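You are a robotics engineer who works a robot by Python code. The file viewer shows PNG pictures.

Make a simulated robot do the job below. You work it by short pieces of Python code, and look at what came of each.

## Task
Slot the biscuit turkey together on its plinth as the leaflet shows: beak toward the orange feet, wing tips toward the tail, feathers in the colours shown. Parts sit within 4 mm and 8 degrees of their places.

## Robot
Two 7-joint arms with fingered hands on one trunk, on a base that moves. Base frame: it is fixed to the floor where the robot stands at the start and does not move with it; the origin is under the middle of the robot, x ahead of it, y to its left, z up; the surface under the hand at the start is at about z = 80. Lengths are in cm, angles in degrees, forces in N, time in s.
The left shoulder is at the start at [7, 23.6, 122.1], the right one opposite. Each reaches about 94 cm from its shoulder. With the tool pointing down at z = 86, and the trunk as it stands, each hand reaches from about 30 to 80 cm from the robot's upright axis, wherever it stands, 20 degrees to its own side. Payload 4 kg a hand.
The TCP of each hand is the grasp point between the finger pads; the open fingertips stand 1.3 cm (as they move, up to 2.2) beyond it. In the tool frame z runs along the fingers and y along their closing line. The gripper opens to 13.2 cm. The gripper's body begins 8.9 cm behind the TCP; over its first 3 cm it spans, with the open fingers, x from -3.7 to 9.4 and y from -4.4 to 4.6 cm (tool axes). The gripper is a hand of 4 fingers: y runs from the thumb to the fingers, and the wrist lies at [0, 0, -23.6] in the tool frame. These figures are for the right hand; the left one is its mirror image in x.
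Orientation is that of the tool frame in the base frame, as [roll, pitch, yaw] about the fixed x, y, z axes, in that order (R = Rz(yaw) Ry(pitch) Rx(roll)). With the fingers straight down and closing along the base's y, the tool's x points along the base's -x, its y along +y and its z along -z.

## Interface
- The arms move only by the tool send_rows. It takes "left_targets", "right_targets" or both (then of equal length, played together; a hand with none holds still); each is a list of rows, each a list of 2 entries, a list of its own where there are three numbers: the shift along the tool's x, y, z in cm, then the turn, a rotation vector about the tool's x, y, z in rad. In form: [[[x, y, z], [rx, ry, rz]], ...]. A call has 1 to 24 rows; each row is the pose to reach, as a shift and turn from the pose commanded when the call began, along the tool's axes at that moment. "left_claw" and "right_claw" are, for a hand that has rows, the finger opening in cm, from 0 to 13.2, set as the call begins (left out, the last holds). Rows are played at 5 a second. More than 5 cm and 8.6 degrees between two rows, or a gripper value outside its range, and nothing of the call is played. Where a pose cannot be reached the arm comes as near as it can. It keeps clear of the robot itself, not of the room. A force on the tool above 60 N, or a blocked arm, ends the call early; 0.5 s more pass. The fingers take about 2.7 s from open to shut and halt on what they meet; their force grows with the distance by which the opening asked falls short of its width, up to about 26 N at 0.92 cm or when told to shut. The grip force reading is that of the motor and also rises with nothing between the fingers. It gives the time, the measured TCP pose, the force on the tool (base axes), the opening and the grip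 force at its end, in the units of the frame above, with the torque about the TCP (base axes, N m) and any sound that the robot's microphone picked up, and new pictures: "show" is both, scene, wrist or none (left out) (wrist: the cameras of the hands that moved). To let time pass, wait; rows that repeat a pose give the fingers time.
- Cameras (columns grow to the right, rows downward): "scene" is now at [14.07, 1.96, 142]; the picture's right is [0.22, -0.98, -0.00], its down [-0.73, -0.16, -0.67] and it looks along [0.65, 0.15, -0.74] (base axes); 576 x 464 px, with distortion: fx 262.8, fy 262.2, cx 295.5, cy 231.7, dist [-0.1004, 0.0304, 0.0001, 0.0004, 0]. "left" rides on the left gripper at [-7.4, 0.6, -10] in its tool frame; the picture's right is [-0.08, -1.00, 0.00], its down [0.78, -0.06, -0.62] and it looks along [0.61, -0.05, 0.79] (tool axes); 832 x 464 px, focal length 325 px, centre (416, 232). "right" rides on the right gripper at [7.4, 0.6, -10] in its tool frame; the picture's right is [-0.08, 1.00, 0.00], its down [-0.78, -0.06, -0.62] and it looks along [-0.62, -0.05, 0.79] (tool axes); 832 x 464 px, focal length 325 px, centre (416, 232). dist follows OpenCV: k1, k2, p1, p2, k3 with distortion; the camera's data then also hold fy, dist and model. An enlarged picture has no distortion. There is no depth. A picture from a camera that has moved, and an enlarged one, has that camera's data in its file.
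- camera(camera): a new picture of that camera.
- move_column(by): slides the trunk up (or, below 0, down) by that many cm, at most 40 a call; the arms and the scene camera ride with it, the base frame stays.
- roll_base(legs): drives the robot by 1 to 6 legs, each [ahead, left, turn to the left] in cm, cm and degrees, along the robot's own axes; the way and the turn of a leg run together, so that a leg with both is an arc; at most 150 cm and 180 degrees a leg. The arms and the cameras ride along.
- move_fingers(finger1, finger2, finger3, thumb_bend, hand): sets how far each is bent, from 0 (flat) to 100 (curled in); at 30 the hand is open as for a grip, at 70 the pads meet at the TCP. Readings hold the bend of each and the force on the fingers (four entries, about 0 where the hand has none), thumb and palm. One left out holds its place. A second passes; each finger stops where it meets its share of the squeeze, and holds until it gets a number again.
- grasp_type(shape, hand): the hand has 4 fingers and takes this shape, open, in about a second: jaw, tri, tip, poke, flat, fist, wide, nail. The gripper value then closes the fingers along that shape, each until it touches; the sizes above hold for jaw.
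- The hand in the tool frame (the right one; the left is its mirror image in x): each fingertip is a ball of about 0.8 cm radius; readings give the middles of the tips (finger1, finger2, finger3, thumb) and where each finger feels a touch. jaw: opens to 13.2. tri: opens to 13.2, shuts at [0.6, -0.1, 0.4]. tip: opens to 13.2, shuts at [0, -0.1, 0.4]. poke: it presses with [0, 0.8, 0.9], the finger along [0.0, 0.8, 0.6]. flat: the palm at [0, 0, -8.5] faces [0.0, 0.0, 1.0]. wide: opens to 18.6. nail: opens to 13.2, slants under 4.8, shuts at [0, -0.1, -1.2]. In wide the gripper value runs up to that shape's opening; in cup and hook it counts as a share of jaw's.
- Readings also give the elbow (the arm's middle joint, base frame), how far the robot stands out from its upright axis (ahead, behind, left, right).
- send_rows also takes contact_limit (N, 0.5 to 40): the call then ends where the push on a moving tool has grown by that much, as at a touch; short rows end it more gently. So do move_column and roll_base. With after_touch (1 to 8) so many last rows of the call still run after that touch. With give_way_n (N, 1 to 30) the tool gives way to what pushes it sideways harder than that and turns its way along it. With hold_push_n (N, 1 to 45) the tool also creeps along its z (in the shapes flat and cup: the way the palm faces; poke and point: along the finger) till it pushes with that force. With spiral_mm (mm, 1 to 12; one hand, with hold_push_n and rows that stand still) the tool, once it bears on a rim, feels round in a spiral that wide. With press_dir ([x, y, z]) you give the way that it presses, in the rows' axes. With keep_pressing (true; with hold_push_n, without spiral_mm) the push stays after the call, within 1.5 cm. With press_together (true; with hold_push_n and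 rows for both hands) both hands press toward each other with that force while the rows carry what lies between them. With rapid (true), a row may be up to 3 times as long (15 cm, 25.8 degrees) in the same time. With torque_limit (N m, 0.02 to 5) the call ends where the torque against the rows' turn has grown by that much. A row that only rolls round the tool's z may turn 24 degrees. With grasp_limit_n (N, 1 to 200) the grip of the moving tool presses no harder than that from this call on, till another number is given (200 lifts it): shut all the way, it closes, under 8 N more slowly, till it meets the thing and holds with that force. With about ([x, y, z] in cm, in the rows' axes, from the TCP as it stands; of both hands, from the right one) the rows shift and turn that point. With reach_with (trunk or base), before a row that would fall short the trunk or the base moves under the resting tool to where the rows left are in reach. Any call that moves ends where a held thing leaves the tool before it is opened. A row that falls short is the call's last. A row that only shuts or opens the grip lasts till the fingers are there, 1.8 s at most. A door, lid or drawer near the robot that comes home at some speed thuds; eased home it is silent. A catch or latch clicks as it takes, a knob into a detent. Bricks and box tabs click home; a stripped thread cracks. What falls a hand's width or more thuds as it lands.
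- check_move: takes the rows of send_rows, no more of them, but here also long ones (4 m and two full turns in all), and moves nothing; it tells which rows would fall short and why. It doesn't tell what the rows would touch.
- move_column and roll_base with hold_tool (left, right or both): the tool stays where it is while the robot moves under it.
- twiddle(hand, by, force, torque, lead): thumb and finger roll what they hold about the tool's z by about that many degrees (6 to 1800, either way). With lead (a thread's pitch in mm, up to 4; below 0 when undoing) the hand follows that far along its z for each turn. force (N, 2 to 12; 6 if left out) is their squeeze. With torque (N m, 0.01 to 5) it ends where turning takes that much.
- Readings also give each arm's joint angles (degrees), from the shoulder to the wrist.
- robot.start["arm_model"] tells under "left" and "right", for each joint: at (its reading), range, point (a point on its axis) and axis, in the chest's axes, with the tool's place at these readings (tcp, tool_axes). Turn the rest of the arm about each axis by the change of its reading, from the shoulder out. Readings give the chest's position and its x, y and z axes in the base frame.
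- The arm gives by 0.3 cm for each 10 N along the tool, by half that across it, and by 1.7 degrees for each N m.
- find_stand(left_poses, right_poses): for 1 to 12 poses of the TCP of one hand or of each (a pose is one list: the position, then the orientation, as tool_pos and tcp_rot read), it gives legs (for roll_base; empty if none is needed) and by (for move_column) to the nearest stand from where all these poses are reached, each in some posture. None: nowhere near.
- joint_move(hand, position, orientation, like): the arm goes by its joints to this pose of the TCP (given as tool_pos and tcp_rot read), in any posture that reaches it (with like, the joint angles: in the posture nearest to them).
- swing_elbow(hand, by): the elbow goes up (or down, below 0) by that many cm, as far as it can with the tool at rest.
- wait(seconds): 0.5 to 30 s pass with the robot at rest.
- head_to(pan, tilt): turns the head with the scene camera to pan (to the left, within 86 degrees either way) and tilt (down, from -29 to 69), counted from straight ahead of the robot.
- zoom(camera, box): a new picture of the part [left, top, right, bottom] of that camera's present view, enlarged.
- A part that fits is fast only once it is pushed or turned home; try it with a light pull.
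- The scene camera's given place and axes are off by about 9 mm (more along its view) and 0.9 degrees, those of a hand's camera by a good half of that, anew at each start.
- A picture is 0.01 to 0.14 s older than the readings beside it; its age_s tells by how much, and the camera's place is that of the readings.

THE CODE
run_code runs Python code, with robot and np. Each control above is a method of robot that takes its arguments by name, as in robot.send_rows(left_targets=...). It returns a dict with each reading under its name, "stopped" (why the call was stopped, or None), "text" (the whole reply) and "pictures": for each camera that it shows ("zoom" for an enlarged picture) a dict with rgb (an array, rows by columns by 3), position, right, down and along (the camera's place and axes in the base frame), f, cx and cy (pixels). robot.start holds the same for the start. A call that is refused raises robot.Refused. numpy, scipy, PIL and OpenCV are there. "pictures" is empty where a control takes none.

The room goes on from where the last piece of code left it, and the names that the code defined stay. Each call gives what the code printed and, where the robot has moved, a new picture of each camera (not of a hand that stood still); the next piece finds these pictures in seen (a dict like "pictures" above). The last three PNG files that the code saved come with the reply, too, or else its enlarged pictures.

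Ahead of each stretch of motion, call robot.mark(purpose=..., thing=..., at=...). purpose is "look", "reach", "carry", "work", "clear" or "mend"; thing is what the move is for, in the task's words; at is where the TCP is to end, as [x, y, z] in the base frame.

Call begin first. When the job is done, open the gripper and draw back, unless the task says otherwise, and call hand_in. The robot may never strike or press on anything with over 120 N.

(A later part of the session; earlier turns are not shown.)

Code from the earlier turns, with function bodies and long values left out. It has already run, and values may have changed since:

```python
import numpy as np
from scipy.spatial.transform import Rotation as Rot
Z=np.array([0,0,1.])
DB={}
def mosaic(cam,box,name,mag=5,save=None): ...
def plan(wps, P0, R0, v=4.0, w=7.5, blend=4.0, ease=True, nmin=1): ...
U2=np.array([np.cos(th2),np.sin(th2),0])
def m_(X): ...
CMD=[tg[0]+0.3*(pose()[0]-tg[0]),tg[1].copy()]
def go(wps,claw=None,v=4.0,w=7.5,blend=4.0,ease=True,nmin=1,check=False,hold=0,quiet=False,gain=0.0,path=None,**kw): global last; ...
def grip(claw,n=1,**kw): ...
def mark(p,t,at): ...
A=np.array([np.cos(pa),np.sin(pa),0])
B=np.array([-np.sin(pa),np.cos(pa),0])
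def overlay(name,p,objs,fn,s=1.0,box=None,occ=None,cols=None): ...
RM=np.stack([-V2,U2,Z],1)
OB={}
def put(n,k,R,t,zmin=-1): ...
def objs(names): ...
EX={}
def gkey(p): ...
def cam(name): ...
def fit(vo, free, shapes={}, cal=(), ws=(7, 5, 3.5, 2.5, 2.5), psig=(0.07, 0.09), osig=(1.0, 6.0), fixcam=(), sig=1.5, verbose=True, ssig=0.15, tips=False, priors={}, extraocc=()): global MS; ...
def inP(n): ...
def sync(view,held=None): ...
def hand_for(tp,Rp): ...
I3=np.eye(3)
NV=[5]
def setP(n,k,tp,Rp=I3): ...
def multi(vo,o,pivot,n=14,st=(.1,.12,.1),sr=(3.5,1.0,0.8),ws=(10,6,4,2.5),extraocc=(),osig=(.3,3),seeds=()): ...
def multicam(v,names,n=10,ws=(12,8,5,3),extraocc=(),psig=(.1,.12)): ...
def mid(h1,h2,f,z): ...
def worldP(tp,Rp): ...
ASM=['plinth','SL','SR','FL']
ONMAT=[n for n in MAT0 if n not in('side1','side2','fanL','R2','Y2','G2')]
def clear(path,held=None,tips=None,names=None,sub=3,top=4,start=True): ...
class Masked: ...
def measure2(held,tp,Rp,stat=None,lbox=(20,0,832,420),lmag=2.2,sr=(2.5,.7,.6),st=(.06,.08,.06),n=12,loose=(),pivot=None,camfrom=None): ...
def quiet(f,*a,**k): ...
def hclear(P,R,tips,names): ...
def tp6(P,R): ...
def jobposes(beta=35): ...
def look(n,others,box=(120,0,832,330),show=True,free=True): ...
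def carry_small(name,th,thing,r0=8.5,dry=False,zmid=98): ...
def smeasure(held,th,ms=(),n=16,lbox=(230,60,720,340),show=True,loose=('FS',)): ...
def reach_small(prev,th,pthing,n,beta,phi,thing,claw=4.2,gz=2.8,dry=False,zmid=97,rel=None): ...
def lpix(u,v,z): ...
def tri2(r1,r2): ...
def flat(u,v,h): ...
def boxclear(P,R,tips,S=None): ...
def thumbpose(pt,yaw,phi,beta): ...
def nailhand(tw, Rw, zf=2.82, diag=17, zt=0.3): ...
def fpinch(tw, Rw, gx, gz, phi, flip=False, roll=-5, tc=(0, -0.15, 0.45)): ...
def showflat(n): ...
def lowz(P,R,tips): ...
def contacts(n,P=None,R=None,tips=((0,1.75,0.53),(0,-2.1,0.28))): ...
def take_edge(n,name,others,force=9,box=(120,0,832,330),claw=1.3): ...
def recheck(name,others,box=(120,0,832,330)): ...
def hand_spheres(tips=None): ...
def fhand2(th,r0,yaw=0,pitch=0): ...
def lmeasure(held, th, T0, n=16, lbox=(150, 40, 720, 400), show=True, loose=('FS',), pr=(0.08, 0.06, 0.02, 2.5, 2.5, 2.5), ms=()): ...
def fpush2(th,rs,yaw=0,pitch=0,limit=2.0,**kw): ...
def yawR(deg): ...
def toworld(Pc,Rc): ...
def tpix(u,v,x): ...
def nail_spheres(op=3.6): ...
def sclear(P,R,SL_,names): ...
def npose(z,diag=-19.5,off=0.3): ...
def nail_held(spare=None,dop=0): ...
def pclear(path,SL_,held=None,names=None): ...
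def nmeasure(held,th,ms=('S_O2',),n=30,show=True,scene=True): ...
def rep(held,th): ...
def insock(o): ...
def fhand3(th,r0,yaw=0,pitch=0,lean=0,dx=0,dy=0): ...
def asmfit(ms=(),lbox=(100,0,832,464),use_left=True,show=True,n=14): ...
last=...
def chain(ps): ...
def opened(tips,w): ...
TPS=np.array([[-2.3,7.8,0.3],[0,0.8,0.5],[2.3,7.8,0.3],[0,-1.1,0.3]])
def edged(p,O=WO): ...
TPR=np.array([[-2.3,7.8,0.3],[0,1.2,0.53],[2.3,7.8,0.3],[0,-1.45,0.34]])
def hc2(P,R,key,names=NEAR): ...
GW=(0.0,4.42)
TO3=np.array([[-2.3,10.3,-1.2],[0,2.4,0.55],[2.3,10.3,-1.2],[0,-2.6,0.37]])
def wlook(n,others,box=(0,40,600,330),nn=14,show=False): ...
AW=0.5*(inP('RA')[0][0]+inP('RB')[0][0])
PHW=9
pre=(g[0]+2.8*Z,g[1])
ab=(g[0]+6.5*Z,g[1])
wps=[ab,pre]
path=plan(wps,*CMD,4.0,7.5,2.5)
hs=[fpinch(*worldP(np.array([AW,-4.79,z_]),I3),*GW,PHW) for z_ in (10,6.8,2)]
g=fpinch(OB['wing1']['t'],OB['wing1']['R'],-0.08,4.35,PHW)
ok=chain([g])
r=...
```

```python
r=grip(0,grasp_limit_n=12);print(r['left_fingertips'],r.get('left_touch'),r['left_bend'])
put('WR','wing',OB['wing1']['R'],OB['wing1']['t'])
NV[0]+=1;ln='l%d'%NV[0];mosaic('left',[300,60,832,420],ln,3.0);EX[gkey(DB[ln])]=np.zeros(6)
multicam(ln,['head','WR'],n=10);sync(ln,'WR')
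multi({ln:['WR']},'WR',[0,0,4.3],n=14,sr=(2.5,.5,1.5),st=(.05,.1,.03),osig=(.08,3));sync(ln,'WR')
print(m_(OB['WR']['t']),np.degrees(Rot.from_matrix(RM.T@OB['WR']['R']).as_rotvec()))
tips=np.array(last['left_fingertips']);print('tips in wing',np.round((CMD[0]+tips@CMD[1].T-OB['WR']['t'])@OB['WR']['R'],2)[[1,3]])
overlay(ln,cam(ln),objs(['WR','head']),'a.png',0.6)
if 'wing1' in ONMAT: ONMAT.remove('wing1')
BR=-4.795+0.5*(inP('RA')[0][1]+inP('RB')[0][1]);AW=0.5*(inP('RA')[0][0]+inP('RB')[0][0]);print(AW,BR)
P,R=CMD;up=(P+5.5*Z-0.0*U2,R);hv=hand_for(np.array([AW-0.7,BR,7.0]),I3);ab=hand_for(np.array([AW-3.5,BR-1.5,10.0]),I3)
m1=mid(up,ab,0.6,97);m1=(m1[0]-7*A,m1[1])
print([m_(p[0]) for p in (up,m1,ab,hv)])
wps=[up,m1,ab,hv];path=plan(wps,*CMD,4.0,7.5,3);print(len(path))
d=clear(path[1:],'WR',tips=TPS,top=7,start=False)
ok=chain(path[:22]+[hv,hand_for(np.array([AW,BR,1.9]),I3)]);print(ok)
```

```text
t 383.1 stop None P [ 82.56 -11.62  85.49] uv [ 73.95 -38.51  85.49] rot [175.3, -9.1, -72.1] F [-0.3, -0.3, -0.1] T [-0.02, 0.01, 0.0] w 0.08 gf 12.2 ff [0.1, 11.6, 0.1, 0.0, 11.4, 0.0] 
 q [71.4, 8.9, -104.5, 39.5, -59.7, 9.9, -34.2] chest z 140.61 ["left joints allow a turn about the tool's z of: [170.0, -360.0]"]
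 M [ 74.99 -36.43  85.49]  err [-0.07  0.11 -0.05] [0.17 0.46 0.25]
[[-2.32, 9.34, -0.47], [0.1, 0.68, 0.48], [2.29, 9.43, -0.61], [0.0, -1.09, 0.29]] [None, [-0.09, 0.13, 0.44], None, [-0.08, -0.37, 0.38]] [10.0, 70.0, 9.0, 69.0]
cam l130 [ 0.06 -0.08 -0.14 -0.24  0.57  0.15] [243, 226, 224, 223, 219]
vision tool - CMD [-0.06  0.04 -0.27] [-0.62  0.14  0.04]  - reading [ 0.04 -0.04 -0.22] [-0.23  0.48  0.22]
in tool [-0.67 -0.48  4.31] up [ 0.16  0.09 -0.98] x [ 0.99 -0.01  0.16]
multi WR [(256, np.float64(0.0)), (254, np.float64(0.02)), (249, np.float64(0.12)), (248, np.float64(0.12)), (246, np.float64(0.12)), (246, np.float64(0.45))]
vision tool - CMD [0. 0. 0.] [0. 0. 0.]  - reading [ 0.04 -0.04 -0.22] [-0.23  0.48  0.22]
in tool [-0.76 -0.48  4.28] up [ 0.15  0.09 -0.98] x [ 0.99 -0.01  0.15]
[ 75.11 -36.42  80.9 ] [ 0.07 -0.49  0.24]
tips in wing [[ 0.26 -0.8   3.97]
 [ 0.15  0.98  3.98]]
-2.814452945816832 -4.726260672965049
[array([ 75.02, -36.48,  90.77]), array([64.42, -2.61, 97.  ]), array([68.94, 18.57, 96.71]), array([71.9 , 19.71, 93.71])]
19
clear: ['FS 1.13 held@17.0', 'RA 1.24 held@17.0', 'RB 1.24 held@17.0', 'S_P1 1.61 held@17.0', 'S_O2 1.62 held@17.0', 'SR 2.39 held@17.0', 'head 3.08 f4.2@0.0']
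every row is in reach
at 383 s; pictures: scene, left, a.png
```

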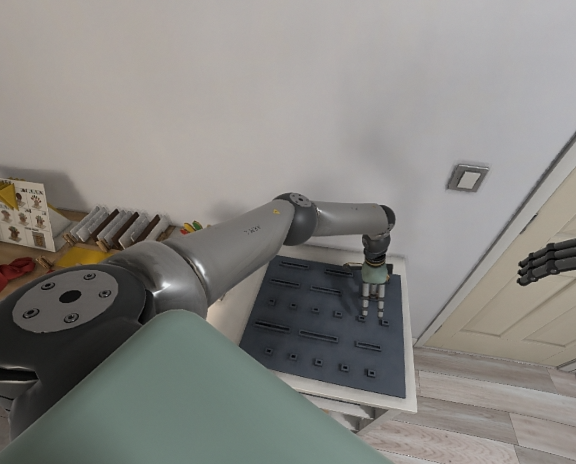

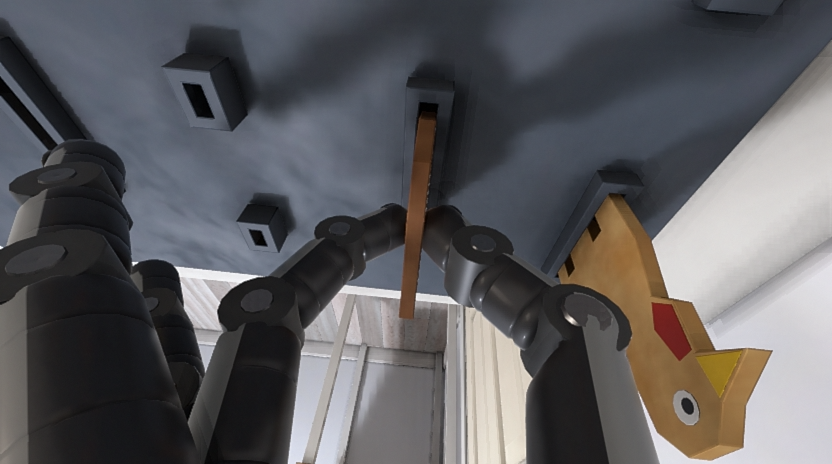

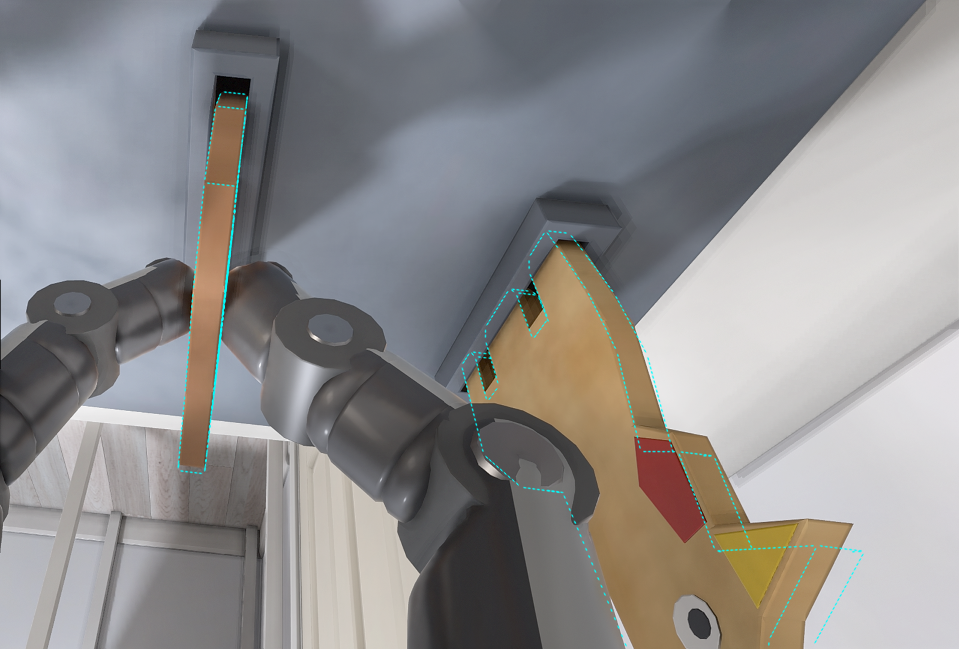

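```python
put('WR','wing',OB['wing1']['R'],OB['wing1']['t'])
ln=wlook('WR',['head'],box=(300,60,832,440),nn=24,show=False);sync(ln,'WR')
fit({ln:['WR']},['WR'],ws=(4,3,2.5),fixcam=[ln],priors={'WR':[.04,.08,.03,2,.4,1]},verbose=False,extraocc=['head']);sync(ln,'WR')
print(m_(OB['WR']['t']),np.degrees(Rot.from_matrix(RM.T@OB['WR']['R']).as_rotvec()))
print('tips in wing',np.round((CMD[0]+tips@CMD[1].T-OB['WR']['t'])@OB['WR']['R'],2)[[1,3]])
overlay(ln,cam(ln),objs(['WR','head']),'a.png',0.6)
```

```text
[(273, [0.11, -0.19, 0.25, 0.34, 0.87, 0.14]), (270, [0.12, -0.22, 0.28, 0.46, 0.88, 0.16]), (269, [0.11, -0.22, 0.27, 0.44, 0.87, 0.17])]
vision tool - CMD [ 0.01 -0.02  0.29] [ 0.58  0.29 -0.01]  - reading [ 0.05 -0.06  0.07] [0.35 0.77 0.21]
tips in part [[0.15, -0.8, 4.28], [0.05, 0.98, 4.29]] closed centre [0.06 0.03 4.25]
vision tool - CMD [0. 0. 0.] [0. 0. 0.]  - reading [ 0.05 -0.06  0.07] [0.35 0.77 0.21]
in tool [-0.69 -0.51  4.6 ] up [ 0.15  0.09 -0.98] x [ 0.99 -0.01  0.15]
vision tool - CMD [0. 0. 0.] [0. 0. 0.]  - reading [ 0.05 -0.06  0.07] [0.35 0.77 0.21]
in tool [-0.72 -0.51  4.54] up [ 0.15  0.09 -0.98] x [ 0.99 -0.01  0.14]
[ 75.11 -36.47  80.93] [ 0.1  -0.18  0.3 ]
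tips in wing [[ 0.21 -0.8   4.23]
 [ 0.11  0.98  4.24]]
at 383 s; pictures: z.png, a.png
```

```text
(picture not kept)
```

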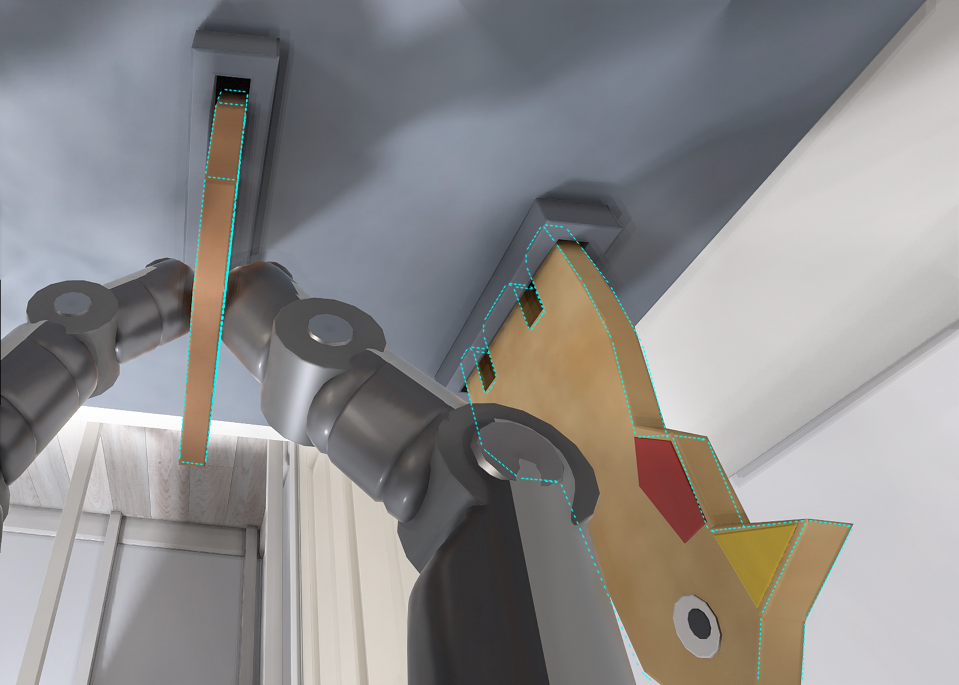

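```python
P,R=CMD;up=(P+5.5*Z,R);hv=hand_for(np.array([AW-0.8,BR,7.2]),I3);ab=hand_for(np.array([AW-3.5,BR-1.5,10.2]),I3)
m1=mid(up,ab,0.6,97);m1=(m1[0]-7*A,m1[1])
wps=[up,m1,ab,hv];path=plan(wps,*CMD,4.0,7.5,3)
d=clear(path[1:],'WR',tips=TPS,top=7,start=False)
ok=chain(path[:22]+[hv,hand_for(np.array([AW,BR,1.9]),I3)]);print(ok)
if d>0.9 and ok.startswith('every'):
    mark('carry','right wing',hv[0]);r=go(wps,blend=3);print(r['left_fingertips'],r.get('left_touch'))
    ln,sn=measure2('WR',None,I3,loose=['RA','RB'],sr=(2.5,1,1.5))
```

```text
clear: ['FS 1.25 held@17.0', 'RA 1.43 held@17.0', 'RB 1.44 held@17.0', 'S_P1 1.72 held@17.0', 'S_O2 1.72 held@17.0', 'SR 2.54 held@17.0', 'head 3.20 f4.2@0.0']
every row is in reach
t 388.1 stop None P [62.25 40.9  93.69] uv [72.33 17.77 93.69] rot [174.2, -8.9, 10.7] F [0.9, 0.1, 0.9] T [0.02, 0.02, 0.02] w 0.08 gf 11.7 ff [0.0, 11.3, 0.0, 0.0, 11.2, 0.0] 
 q [59.4, 90.9, -90.1, 89.3, -49.2, 4.1, 13.8] chest z 140.39 ["left joints allow a turn about the tool's z of: [180.0, -150.0]"]
 M [71.81 19.79 93.69]  err [ 0.05  0.05 -0.48] [-0.4   0.5   0.15]
[[-2.25, 7.94, 0.37], [0.1, 0.68, 0.48], [2.28, 8.39, 0.16], [0.0, -1.09, 0.29]] [None, [-0.05, 0.18, 0.51], None, [-0.02, -0.43, 0.41]]
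cam l132 [ 0.08  0.06 -0.01 -0.16  0.24 -0.13] [1016, 1016, 1016, 1015, 1015]
multi WR [(222, np.float64(0.0)), (221, np.float64(0.0)), (221, np.float64(0.0)), (221, np.float64(0.0)), (221, np.float64(0.0)), (221, np.float64(0.0))]
held in plinth [-3.39 -4.66  6.73] rot [-0.33 -0.23 -0.46]
RA [-4.14  0.07  0.8 ] [ 0.05 -0.57  0.33]
RB [-1.45  0.08  0.77] [ 0.04  0.48 -0.04]
vision tool - CMD [ 0.14  0.13 -0.52] [-0.29 -0.4  -0.29]  - reading [ 0.11  0.07 -0.04] [-0.01  0.18 -0.13]
in tool [-0.68 -0.5   4.5 ] up [ 0.15  0.09 -0.98] x [ 0.99 -0.01  0.15]
at 388 s; pictures: scene, left, a.png, b.png
```

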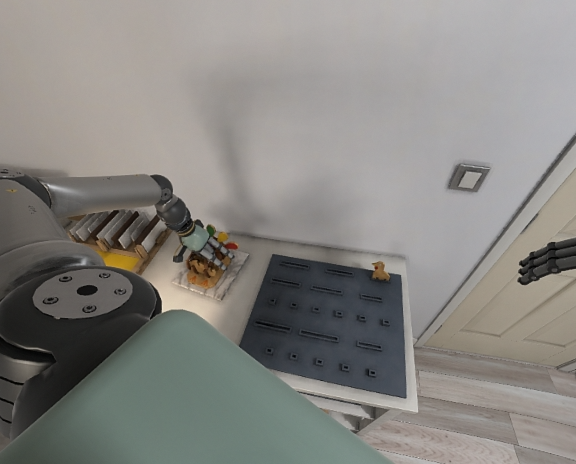

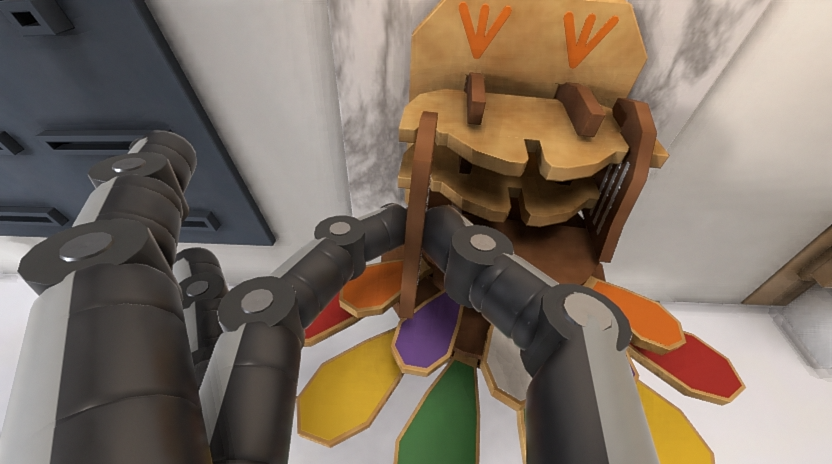

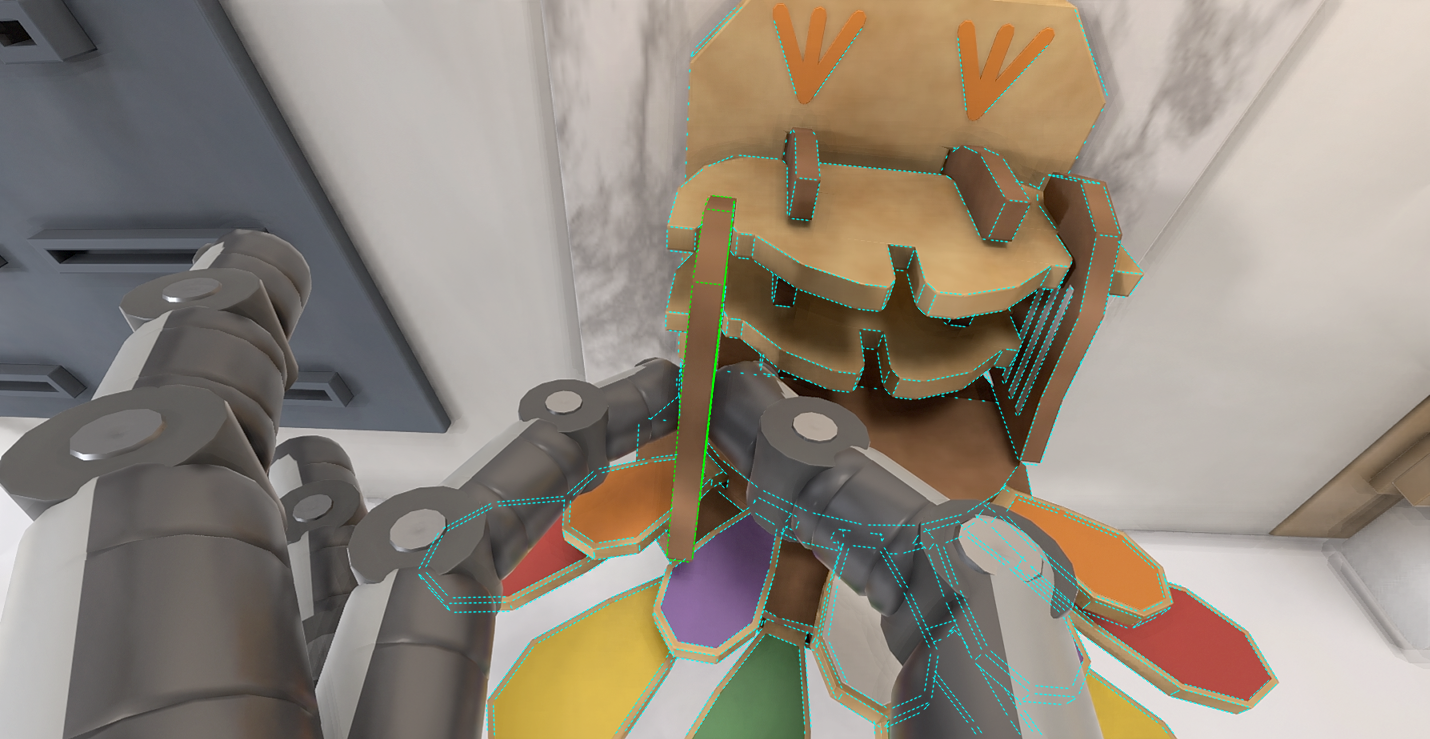

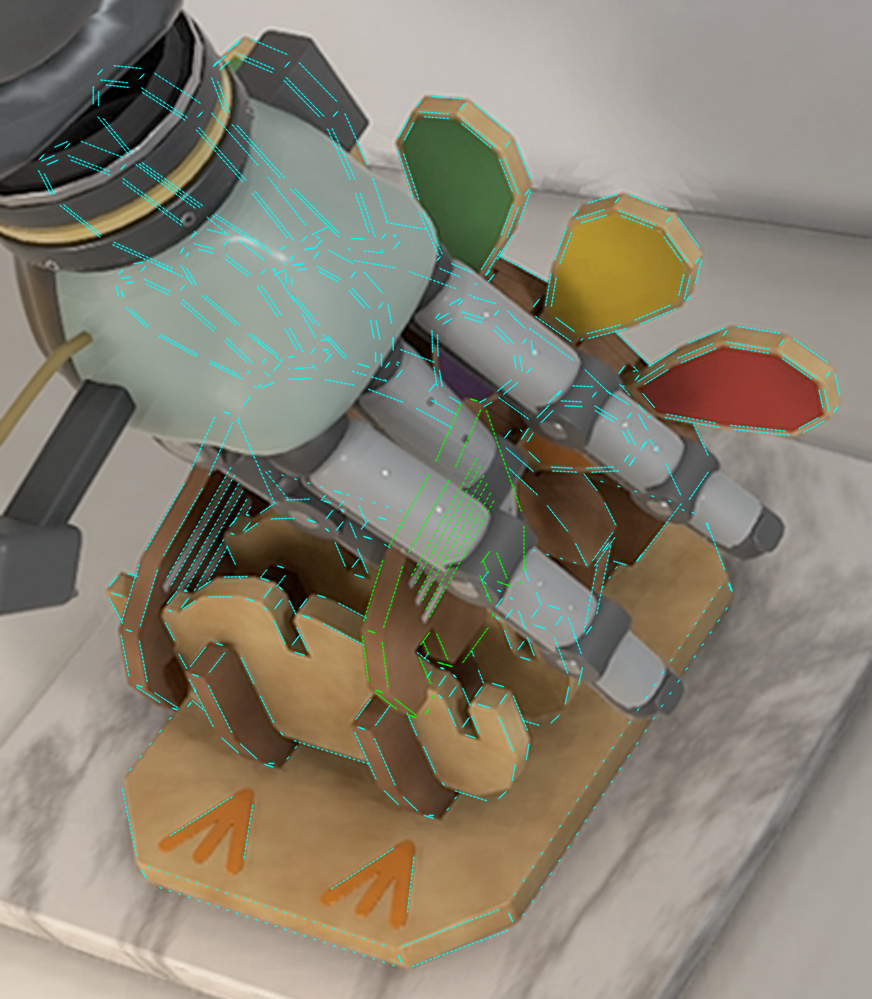

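```python
AWR=-2.785;BR=-4.72;RW=I3
tips=np.array(last['left_fingertips']);print('tips in wing',np.round((CMD[0]+tips@CMD[1].T-OB['WR']['t'])@OB['WR']['R'],2)[[1,3]])
for z_ in (6,4.5,3.0,2.7,2.4,2.2,1.97):
    h=hand_for(np.array([AWR,BR,z_]),RW);print(z_,hclear(*h,tips,ASM),hclear(*h,TPR,ASM),hclear(*h,tips,[n for n in ASM if n not in('RA','RB','SR','SL')]))
pts=[(-3.15,-4.69,6.6),(-2.95,-4.7,6.3),(-2.86,-4.7,5.95),(-2.85,-4.7,5.6),(-2.85,-4.7,5.2),(-2.85,-4.7,4.8),(-2.85,-4.7,4.45)]
path=[hand_for(np.array(p),RW) for p in pts]
d=clear(path,None,top=4);clear(path,'WR',top=4)
ok=chain(path+[hand_for(np.array([AWR,BR,1.9]),RW)]);print(ok)
if d>0.4 and ok.startswith('every'):
    mark('work','right wing',hand_for(np.array([AWR,BR,2.0]),RW)[0])
    r=go([path[-1]],path=path,contact_limit=2)
    ln,sn=measure2('WR',None,I3,loose=['RA','RB'],sr=(2.5,1,1.5),n=8)
```

```text
tips in wing [[ 0.17 -0.79  4.19]
 [ 0.06  0.99  4.19]]
6 (2.5, 'RA', 'nail4') (2.27, 'RA', 'nail4') (2.55, 'FS', 'f4.0')
4.5 (1.36, 'RB', 'f4.0') (1.06, 'RB', 'nail4') (2.47, 'FS', 'f4.0')
3.0 (0.42, 'RB', 'nail4') (0.22, 'RB', 'nail4') (1.64, 'S_W', 'palm')
2.7 (0.22, 'RB', 'nail2') (0.12, 'RB', 'f4.0') (1.45, 'S_W', 'palm')
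2.4 (0.09, 'RB', 'nail2') (0.04, 'RB', 'f4.0') (1.28, 'S_W', 'palm')
2.2 (0.09, 'RB', 'nail2') (0.02, 'RB', 'f4.0') (1.19, 'S_W', 'palm')
1.97 (-0.01, 'RA', 'f4.1') (-0.09, 'RA', 'f4.1') (1.09, 'S_W', 'palm')
clear: ['RA 1.32 f4.0@7.0', 'RB 1.34 f4.0@7.0', 'SR 2.47 nail4@7.0', 'FS 2.53 f4.0@7.0']
clear: ['RA 0.04 held@7.0', 'RB 0.05 held@7.0', 'FS 0.41 held@7.0', 'S_O2 0.87 held@7.0']
every row is in reach
t 390.5 stop None P [62.52 40.76 91.38] uv [72.54 17.55 91.38] rot [174.3, -8.8, 11.2] F [0.5, -0.9, -0.5] T [0.0, -0.02, 0.01] w 0.08 gf 12.3 ff [0.0, 11.2, 0.0, 0.1, 11.2, 0.1] 
 q [57.4, 88.2, -91.1, 86.5, -46.1, 4.3, 14.3] chest z 140.4 ["left joints allow a turn about the tool's z of: [180.0, -150.0]"]
 M [72.02 19.57 91.38]  err [-0.46 -0.11  0.  ] [-0.22  0.33 -0.18]
cam l133 [ 0.19 -0.05 -0.    0.02  0.14 -0.  ] [850, 850, 847, 796, 223]
multi WR [(238, np.float64(0.0)), (238, np.float64(0.0)), (232, np.float64(0.0)), (232, np.float64(0.01)), (231, np.float64(0.01)), (172, np.float64(0.05))]
held in plinth [-2.96 -4.77  4.45] rot [-0.11 -0.12 -0.08]
RA [-4.13  0.08  0.8 ] [ 0.18 -0.78  0.41]
RB [-1.44  0.09  0.78] [0.09 0.36 0.04]
vision tool - CMD [-0.12 -0.08  0.02] [-0.19 -0.33  0.16]  - reading [0.28 0.17 0.02] [-0.    0.02 -0.02]
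in tool [-0.69 -0.51  4.52] up [ 0.15  0.1  -0.98] x [ 0.99 -0.01  0.15]
at 390 s; pictures: scene, left, a.png, b.png
```

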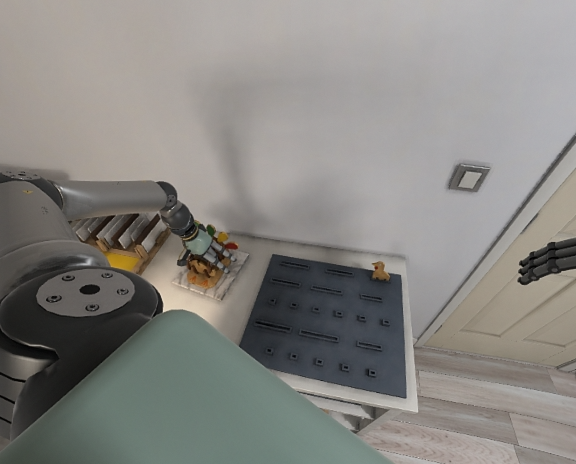

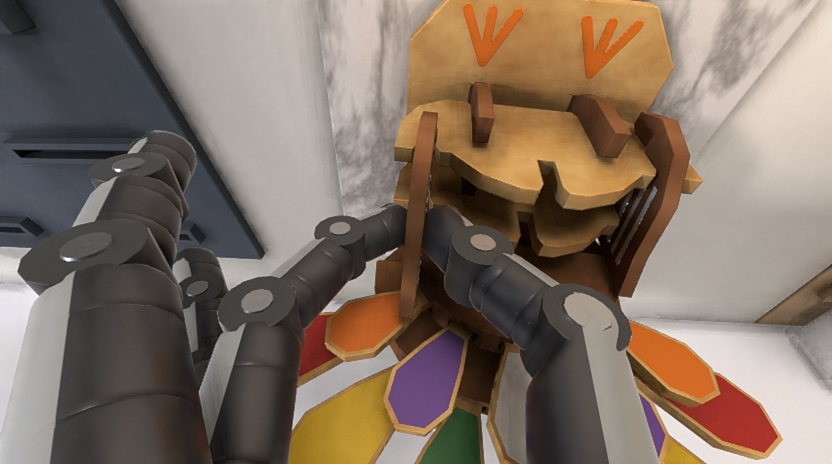

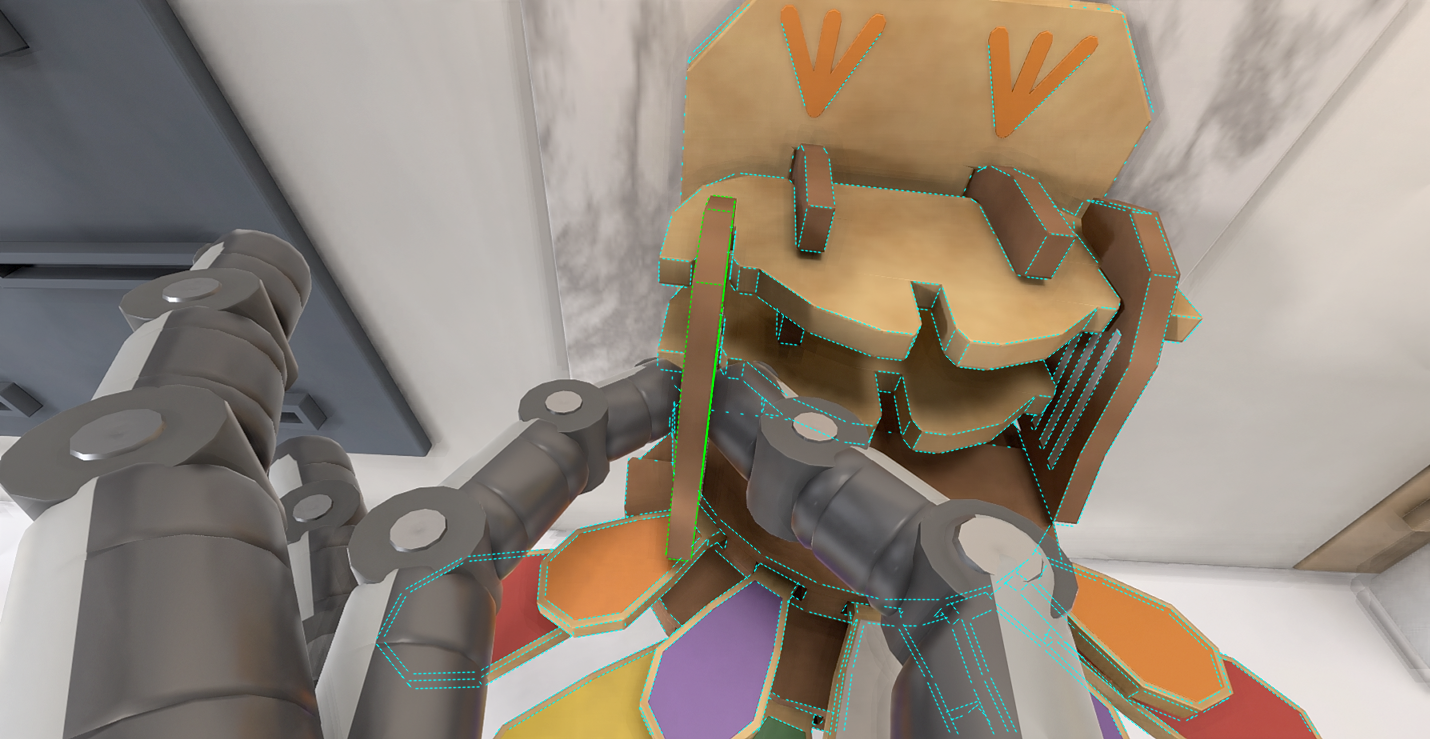

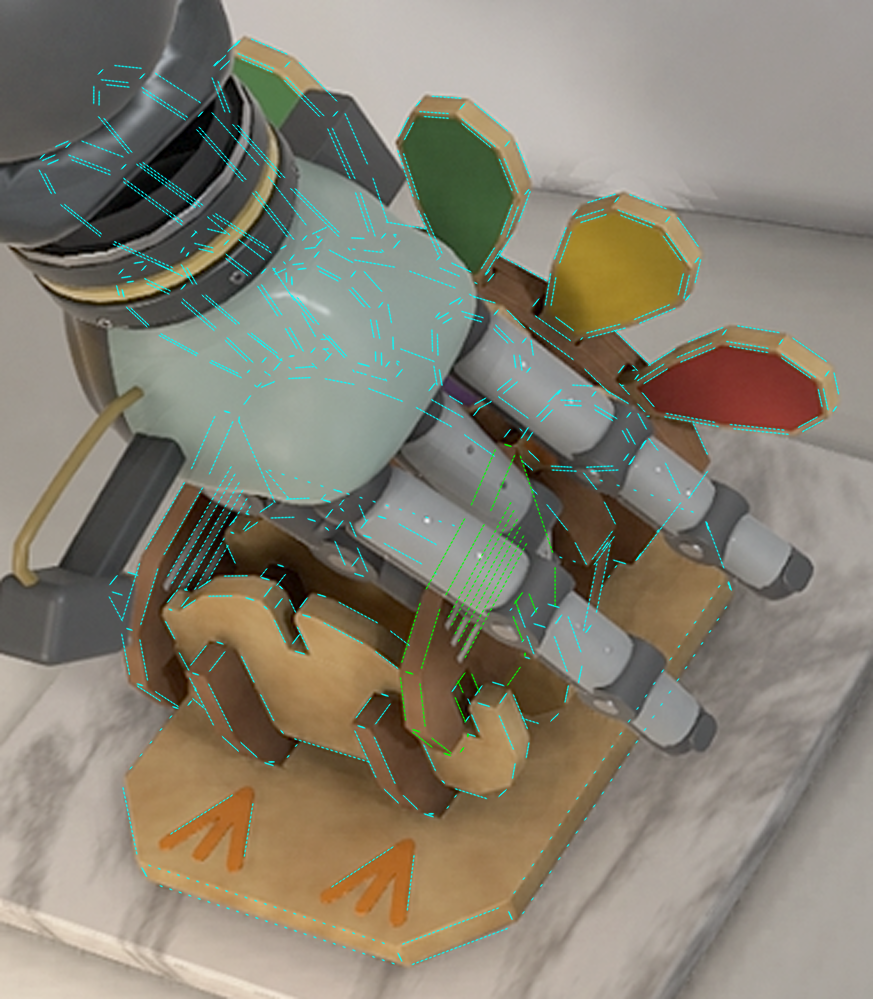

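```python
pts=[(-2.86,-4.75,4.35),(-2.82,-4.74,4.1),(-2.81,-4.74,3.8),(-2.81,-4.74,3.5),(-2.81,-4.74,3.15),(-2.81,-4.74,2.8),(-2.81,-4.74,2.5),(-2.81,-4.74,2.25)]
path=[hand_for(np.array(p),RW) for p in pts]
r=go([path[-1]],path=path,contact_limit=2.5);print(r['left_finger forces'],r.get('left_touch'))
ln,sn=measure2('WR',None,I3,loose=['RA','RB'],sr=(2.5,1,1.5),n=8)
```

```text
t 392.4 stop None P [62.83 41.13 89.32] uv [72.96 17.8  89.32] rot [174.6, -8.6, 11.1] F [-0.2, -0.5, 0.2] T [-0.06, -0.01, 0.01] w 0.08 gf 12.7 ff [0.1, 11.7, 0.0, 0.0, 11.2, 0.0] 
 q [56.5, 85.1, -93.8, 82.9, -42.9, 4.6, 14.2] chest z 140.8 ["left joints allow a turn about the tool's z of: [180.0, -160.0]"]
 M [72.43 19.83 89.32]  err [-0.08  0.18  0.13] [ 0.17 -0.07  0.14]
[0.1, 11.7, 0.0, 0.0, 11.2, 0.0] [None, [-0.03, 0.22, 0.51], None, [-0.05, -0.46, 0.42]]
cam l134 [ 0.23 -0.03  0.11  0.17  0.21  0.28] [686, 685, 684, 683, 683]
multi WR [(210, np.float64(0.0)), (210, np.float64(0.02)), (208, np.float64(0.02)), (208, np.float64(0.02)), (208, np.float64(0.02)), (207, np.float64(0.02))]
held in plinth [-2.82 -4.63  2.38] rot [0.41 0.74 0.25]
RA [-4.13  0.09  0.79] [ 0.25 -0.88  0.21]
RB [-1.44  0.09  0.78] [0.11 0.29 0.2 ]
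vision tool - CMD [0.08 0.07 0.09] [0.33 0.19 0.03]  - reading [ 0.21 -0.08 -0.04] [0.16 0.09 0.15]
in tool [-0.77 -0.52  4.47] up [ 0.16  0.1  -0.98] x [ 0.99 -0.01  0.16]
at 392 s; pictures: scene, left, a.png, b.png
```

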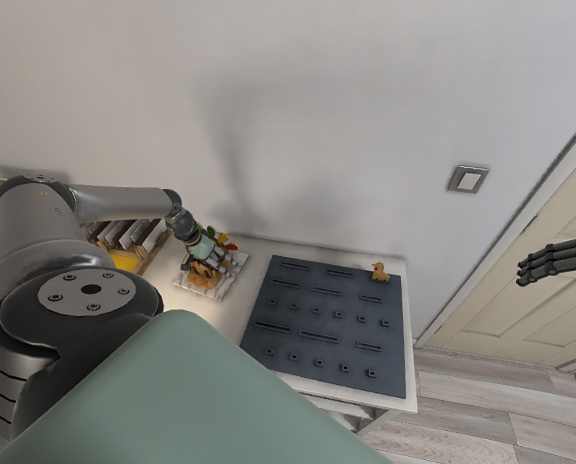

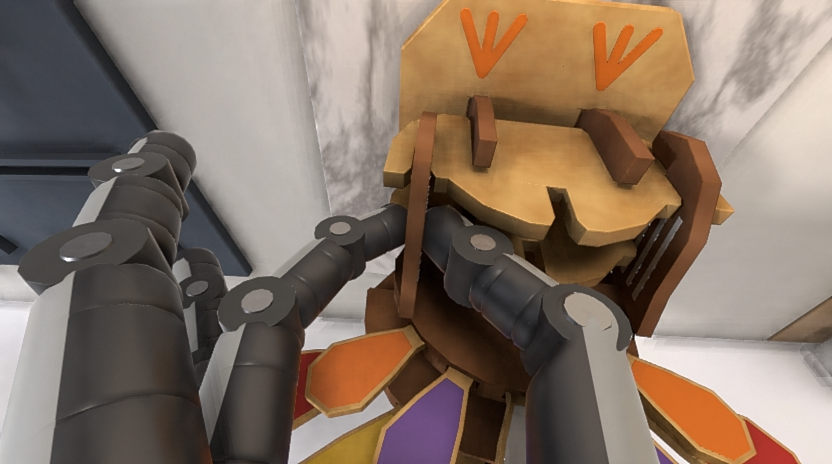

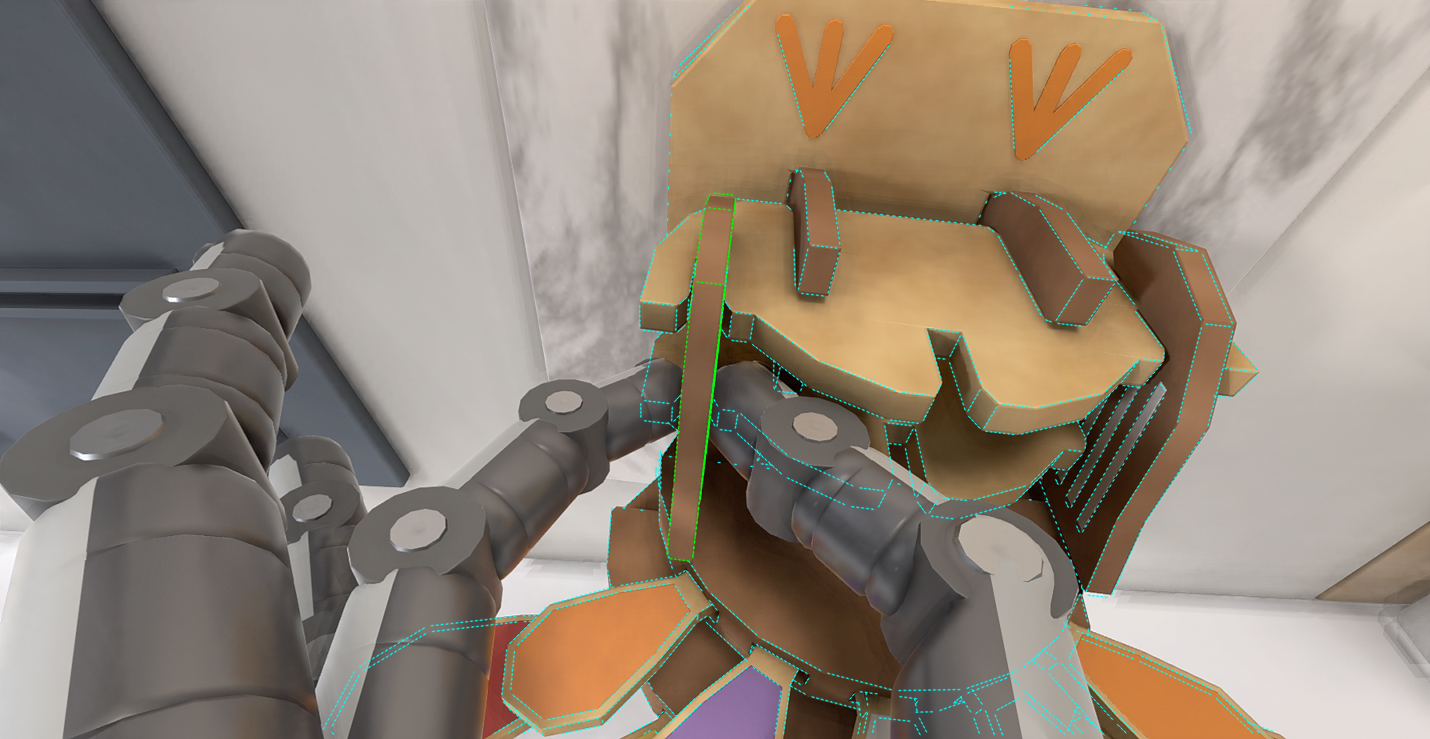

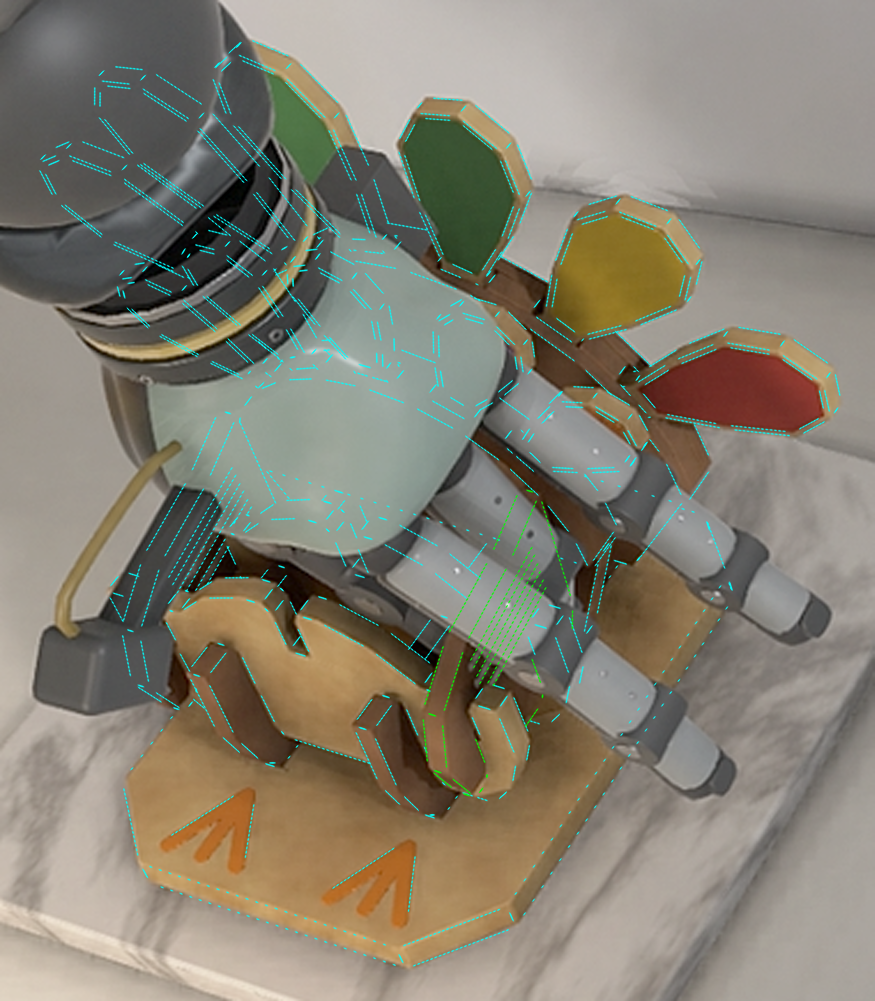

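```python
P,R=CMD;h=(P-0.1*B+0.05*Z,R)
mark('clear','right wing',h[0])
r=go([h],path=[tuple(CMD),h],claw=1.25);print(r['left_fingertips'],r.get('left_touch'))
setP('WR','wing',[-2.78,-4.7,2.0],I3)
if 'WR' not in ASM: ASM.append('WR')
ln,sn=asmfit(ms=['WR'],lbox=(100,0,832,460))
```

```text
t 394.1 stop None P [62.98 41.02 89.41] uv [73.06 17.64 89.41] rot [174.6, -8.6, 11.1] F [-0.1, -0.6, 0.6] T [0.01, 0.0, 0.02] w 1.26 gf 0.0 ff [0.0, 0.0, 0.0, 0.0, 0.1, 0.1] 
 q [56.5, 85.0, -93.8, 82.9, -42.9, 4.5, 14.2] chest z 140.8 ["left joints allow a turn about the tool's z of: [190.0, -160.0]"]
 M [72.54 19.68 89.41]  err [-0.05  0.08  0.08] [-0.2   0.05  0.13]
[[-2.33, 9.98, -0.85], [0.06, 1.4, 0.47], [2.32, 10.1, -1.11], [0.01, -1.57, 0.32]] None
cam l135 [ 0.18 -0.11  0.02  0.07  0.16  0.11] [789, 786, 784, 784, 783]
multi WR [(217, np.float64(0.0)), (217, np.float64(0.01)), (217, np.float64(0.0)), (217, np.float64(0.02)), (217, np.float64(0.01)), (217, np.float64(0.02))]
SL [ 0.02  2.63 -0.97] [-0.24  0.08  0.05]
SR [-0.   -2.56 -0.97] [ 0.05  0.1  -0.05]
FL [4.18 0.01 5.58] [ 0.16  0.05 -0.19]
FS [1.44 0.01 5.18] [ 0.    0.24 -0.55]
RB [-1.46  0.09  0.77] [0.08 0.29 0.02]
RA [-4.15  0.1   0.78] [ 0.16 -0.91  0.05]
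WL [-2.85  4.86  2.  ] [ 0.12 -0.73 -0.04]
WR [-2.8  -4.63  1.94] [ 0.53 -0.88  0.31]
F_R2 in socket [ 0.09 -0.01  7.22] [ 0.5  3.4 -0. ]
F_Y2 in socket [ 0.07 -0.    7.22] [-0.   3.4  0.3]
F_G2 in socket [ 0.06 -0.04  7.19] [1.2 3.2 0.3]
F_G1 in socket [-0.1  -0.03  7.21] [ 0.1 -4.4  0.1]
F_R1 in socket [-0.13 -0.05  7.22] [ 0.1 -3.5 -0.3]
F_Y1 in socket [-0.05 -0.07  7.21] [ 0.4 -3.7  0.4]
S_O1 in socket [-0.01 -0.    5.83] [ 0.6 -4.8  0.1]
S_O2 in socket [0.11 0.06 5.82] [-0.4  4.7 -0.5]
S_P1 in socket [0.09 0.03 5.82] [-1.7  4.7  0.9]
S_P2 in socket [-0.12 -0.08  5.83] [-0.  -4.6  0.3]
S_W in socket [-0.15 -0.09  5.82] [ 4.2 -0.8 -0.1]
vision tool - CMD [ 0.02  0.07 -0.08] [-0.08 -0.07 -0.15]  - reading [ 0.09  0.01 -0.16] [0.08 0.02 0.  ]
at 394 s; pictures: scene, left, a.png, b.png
```

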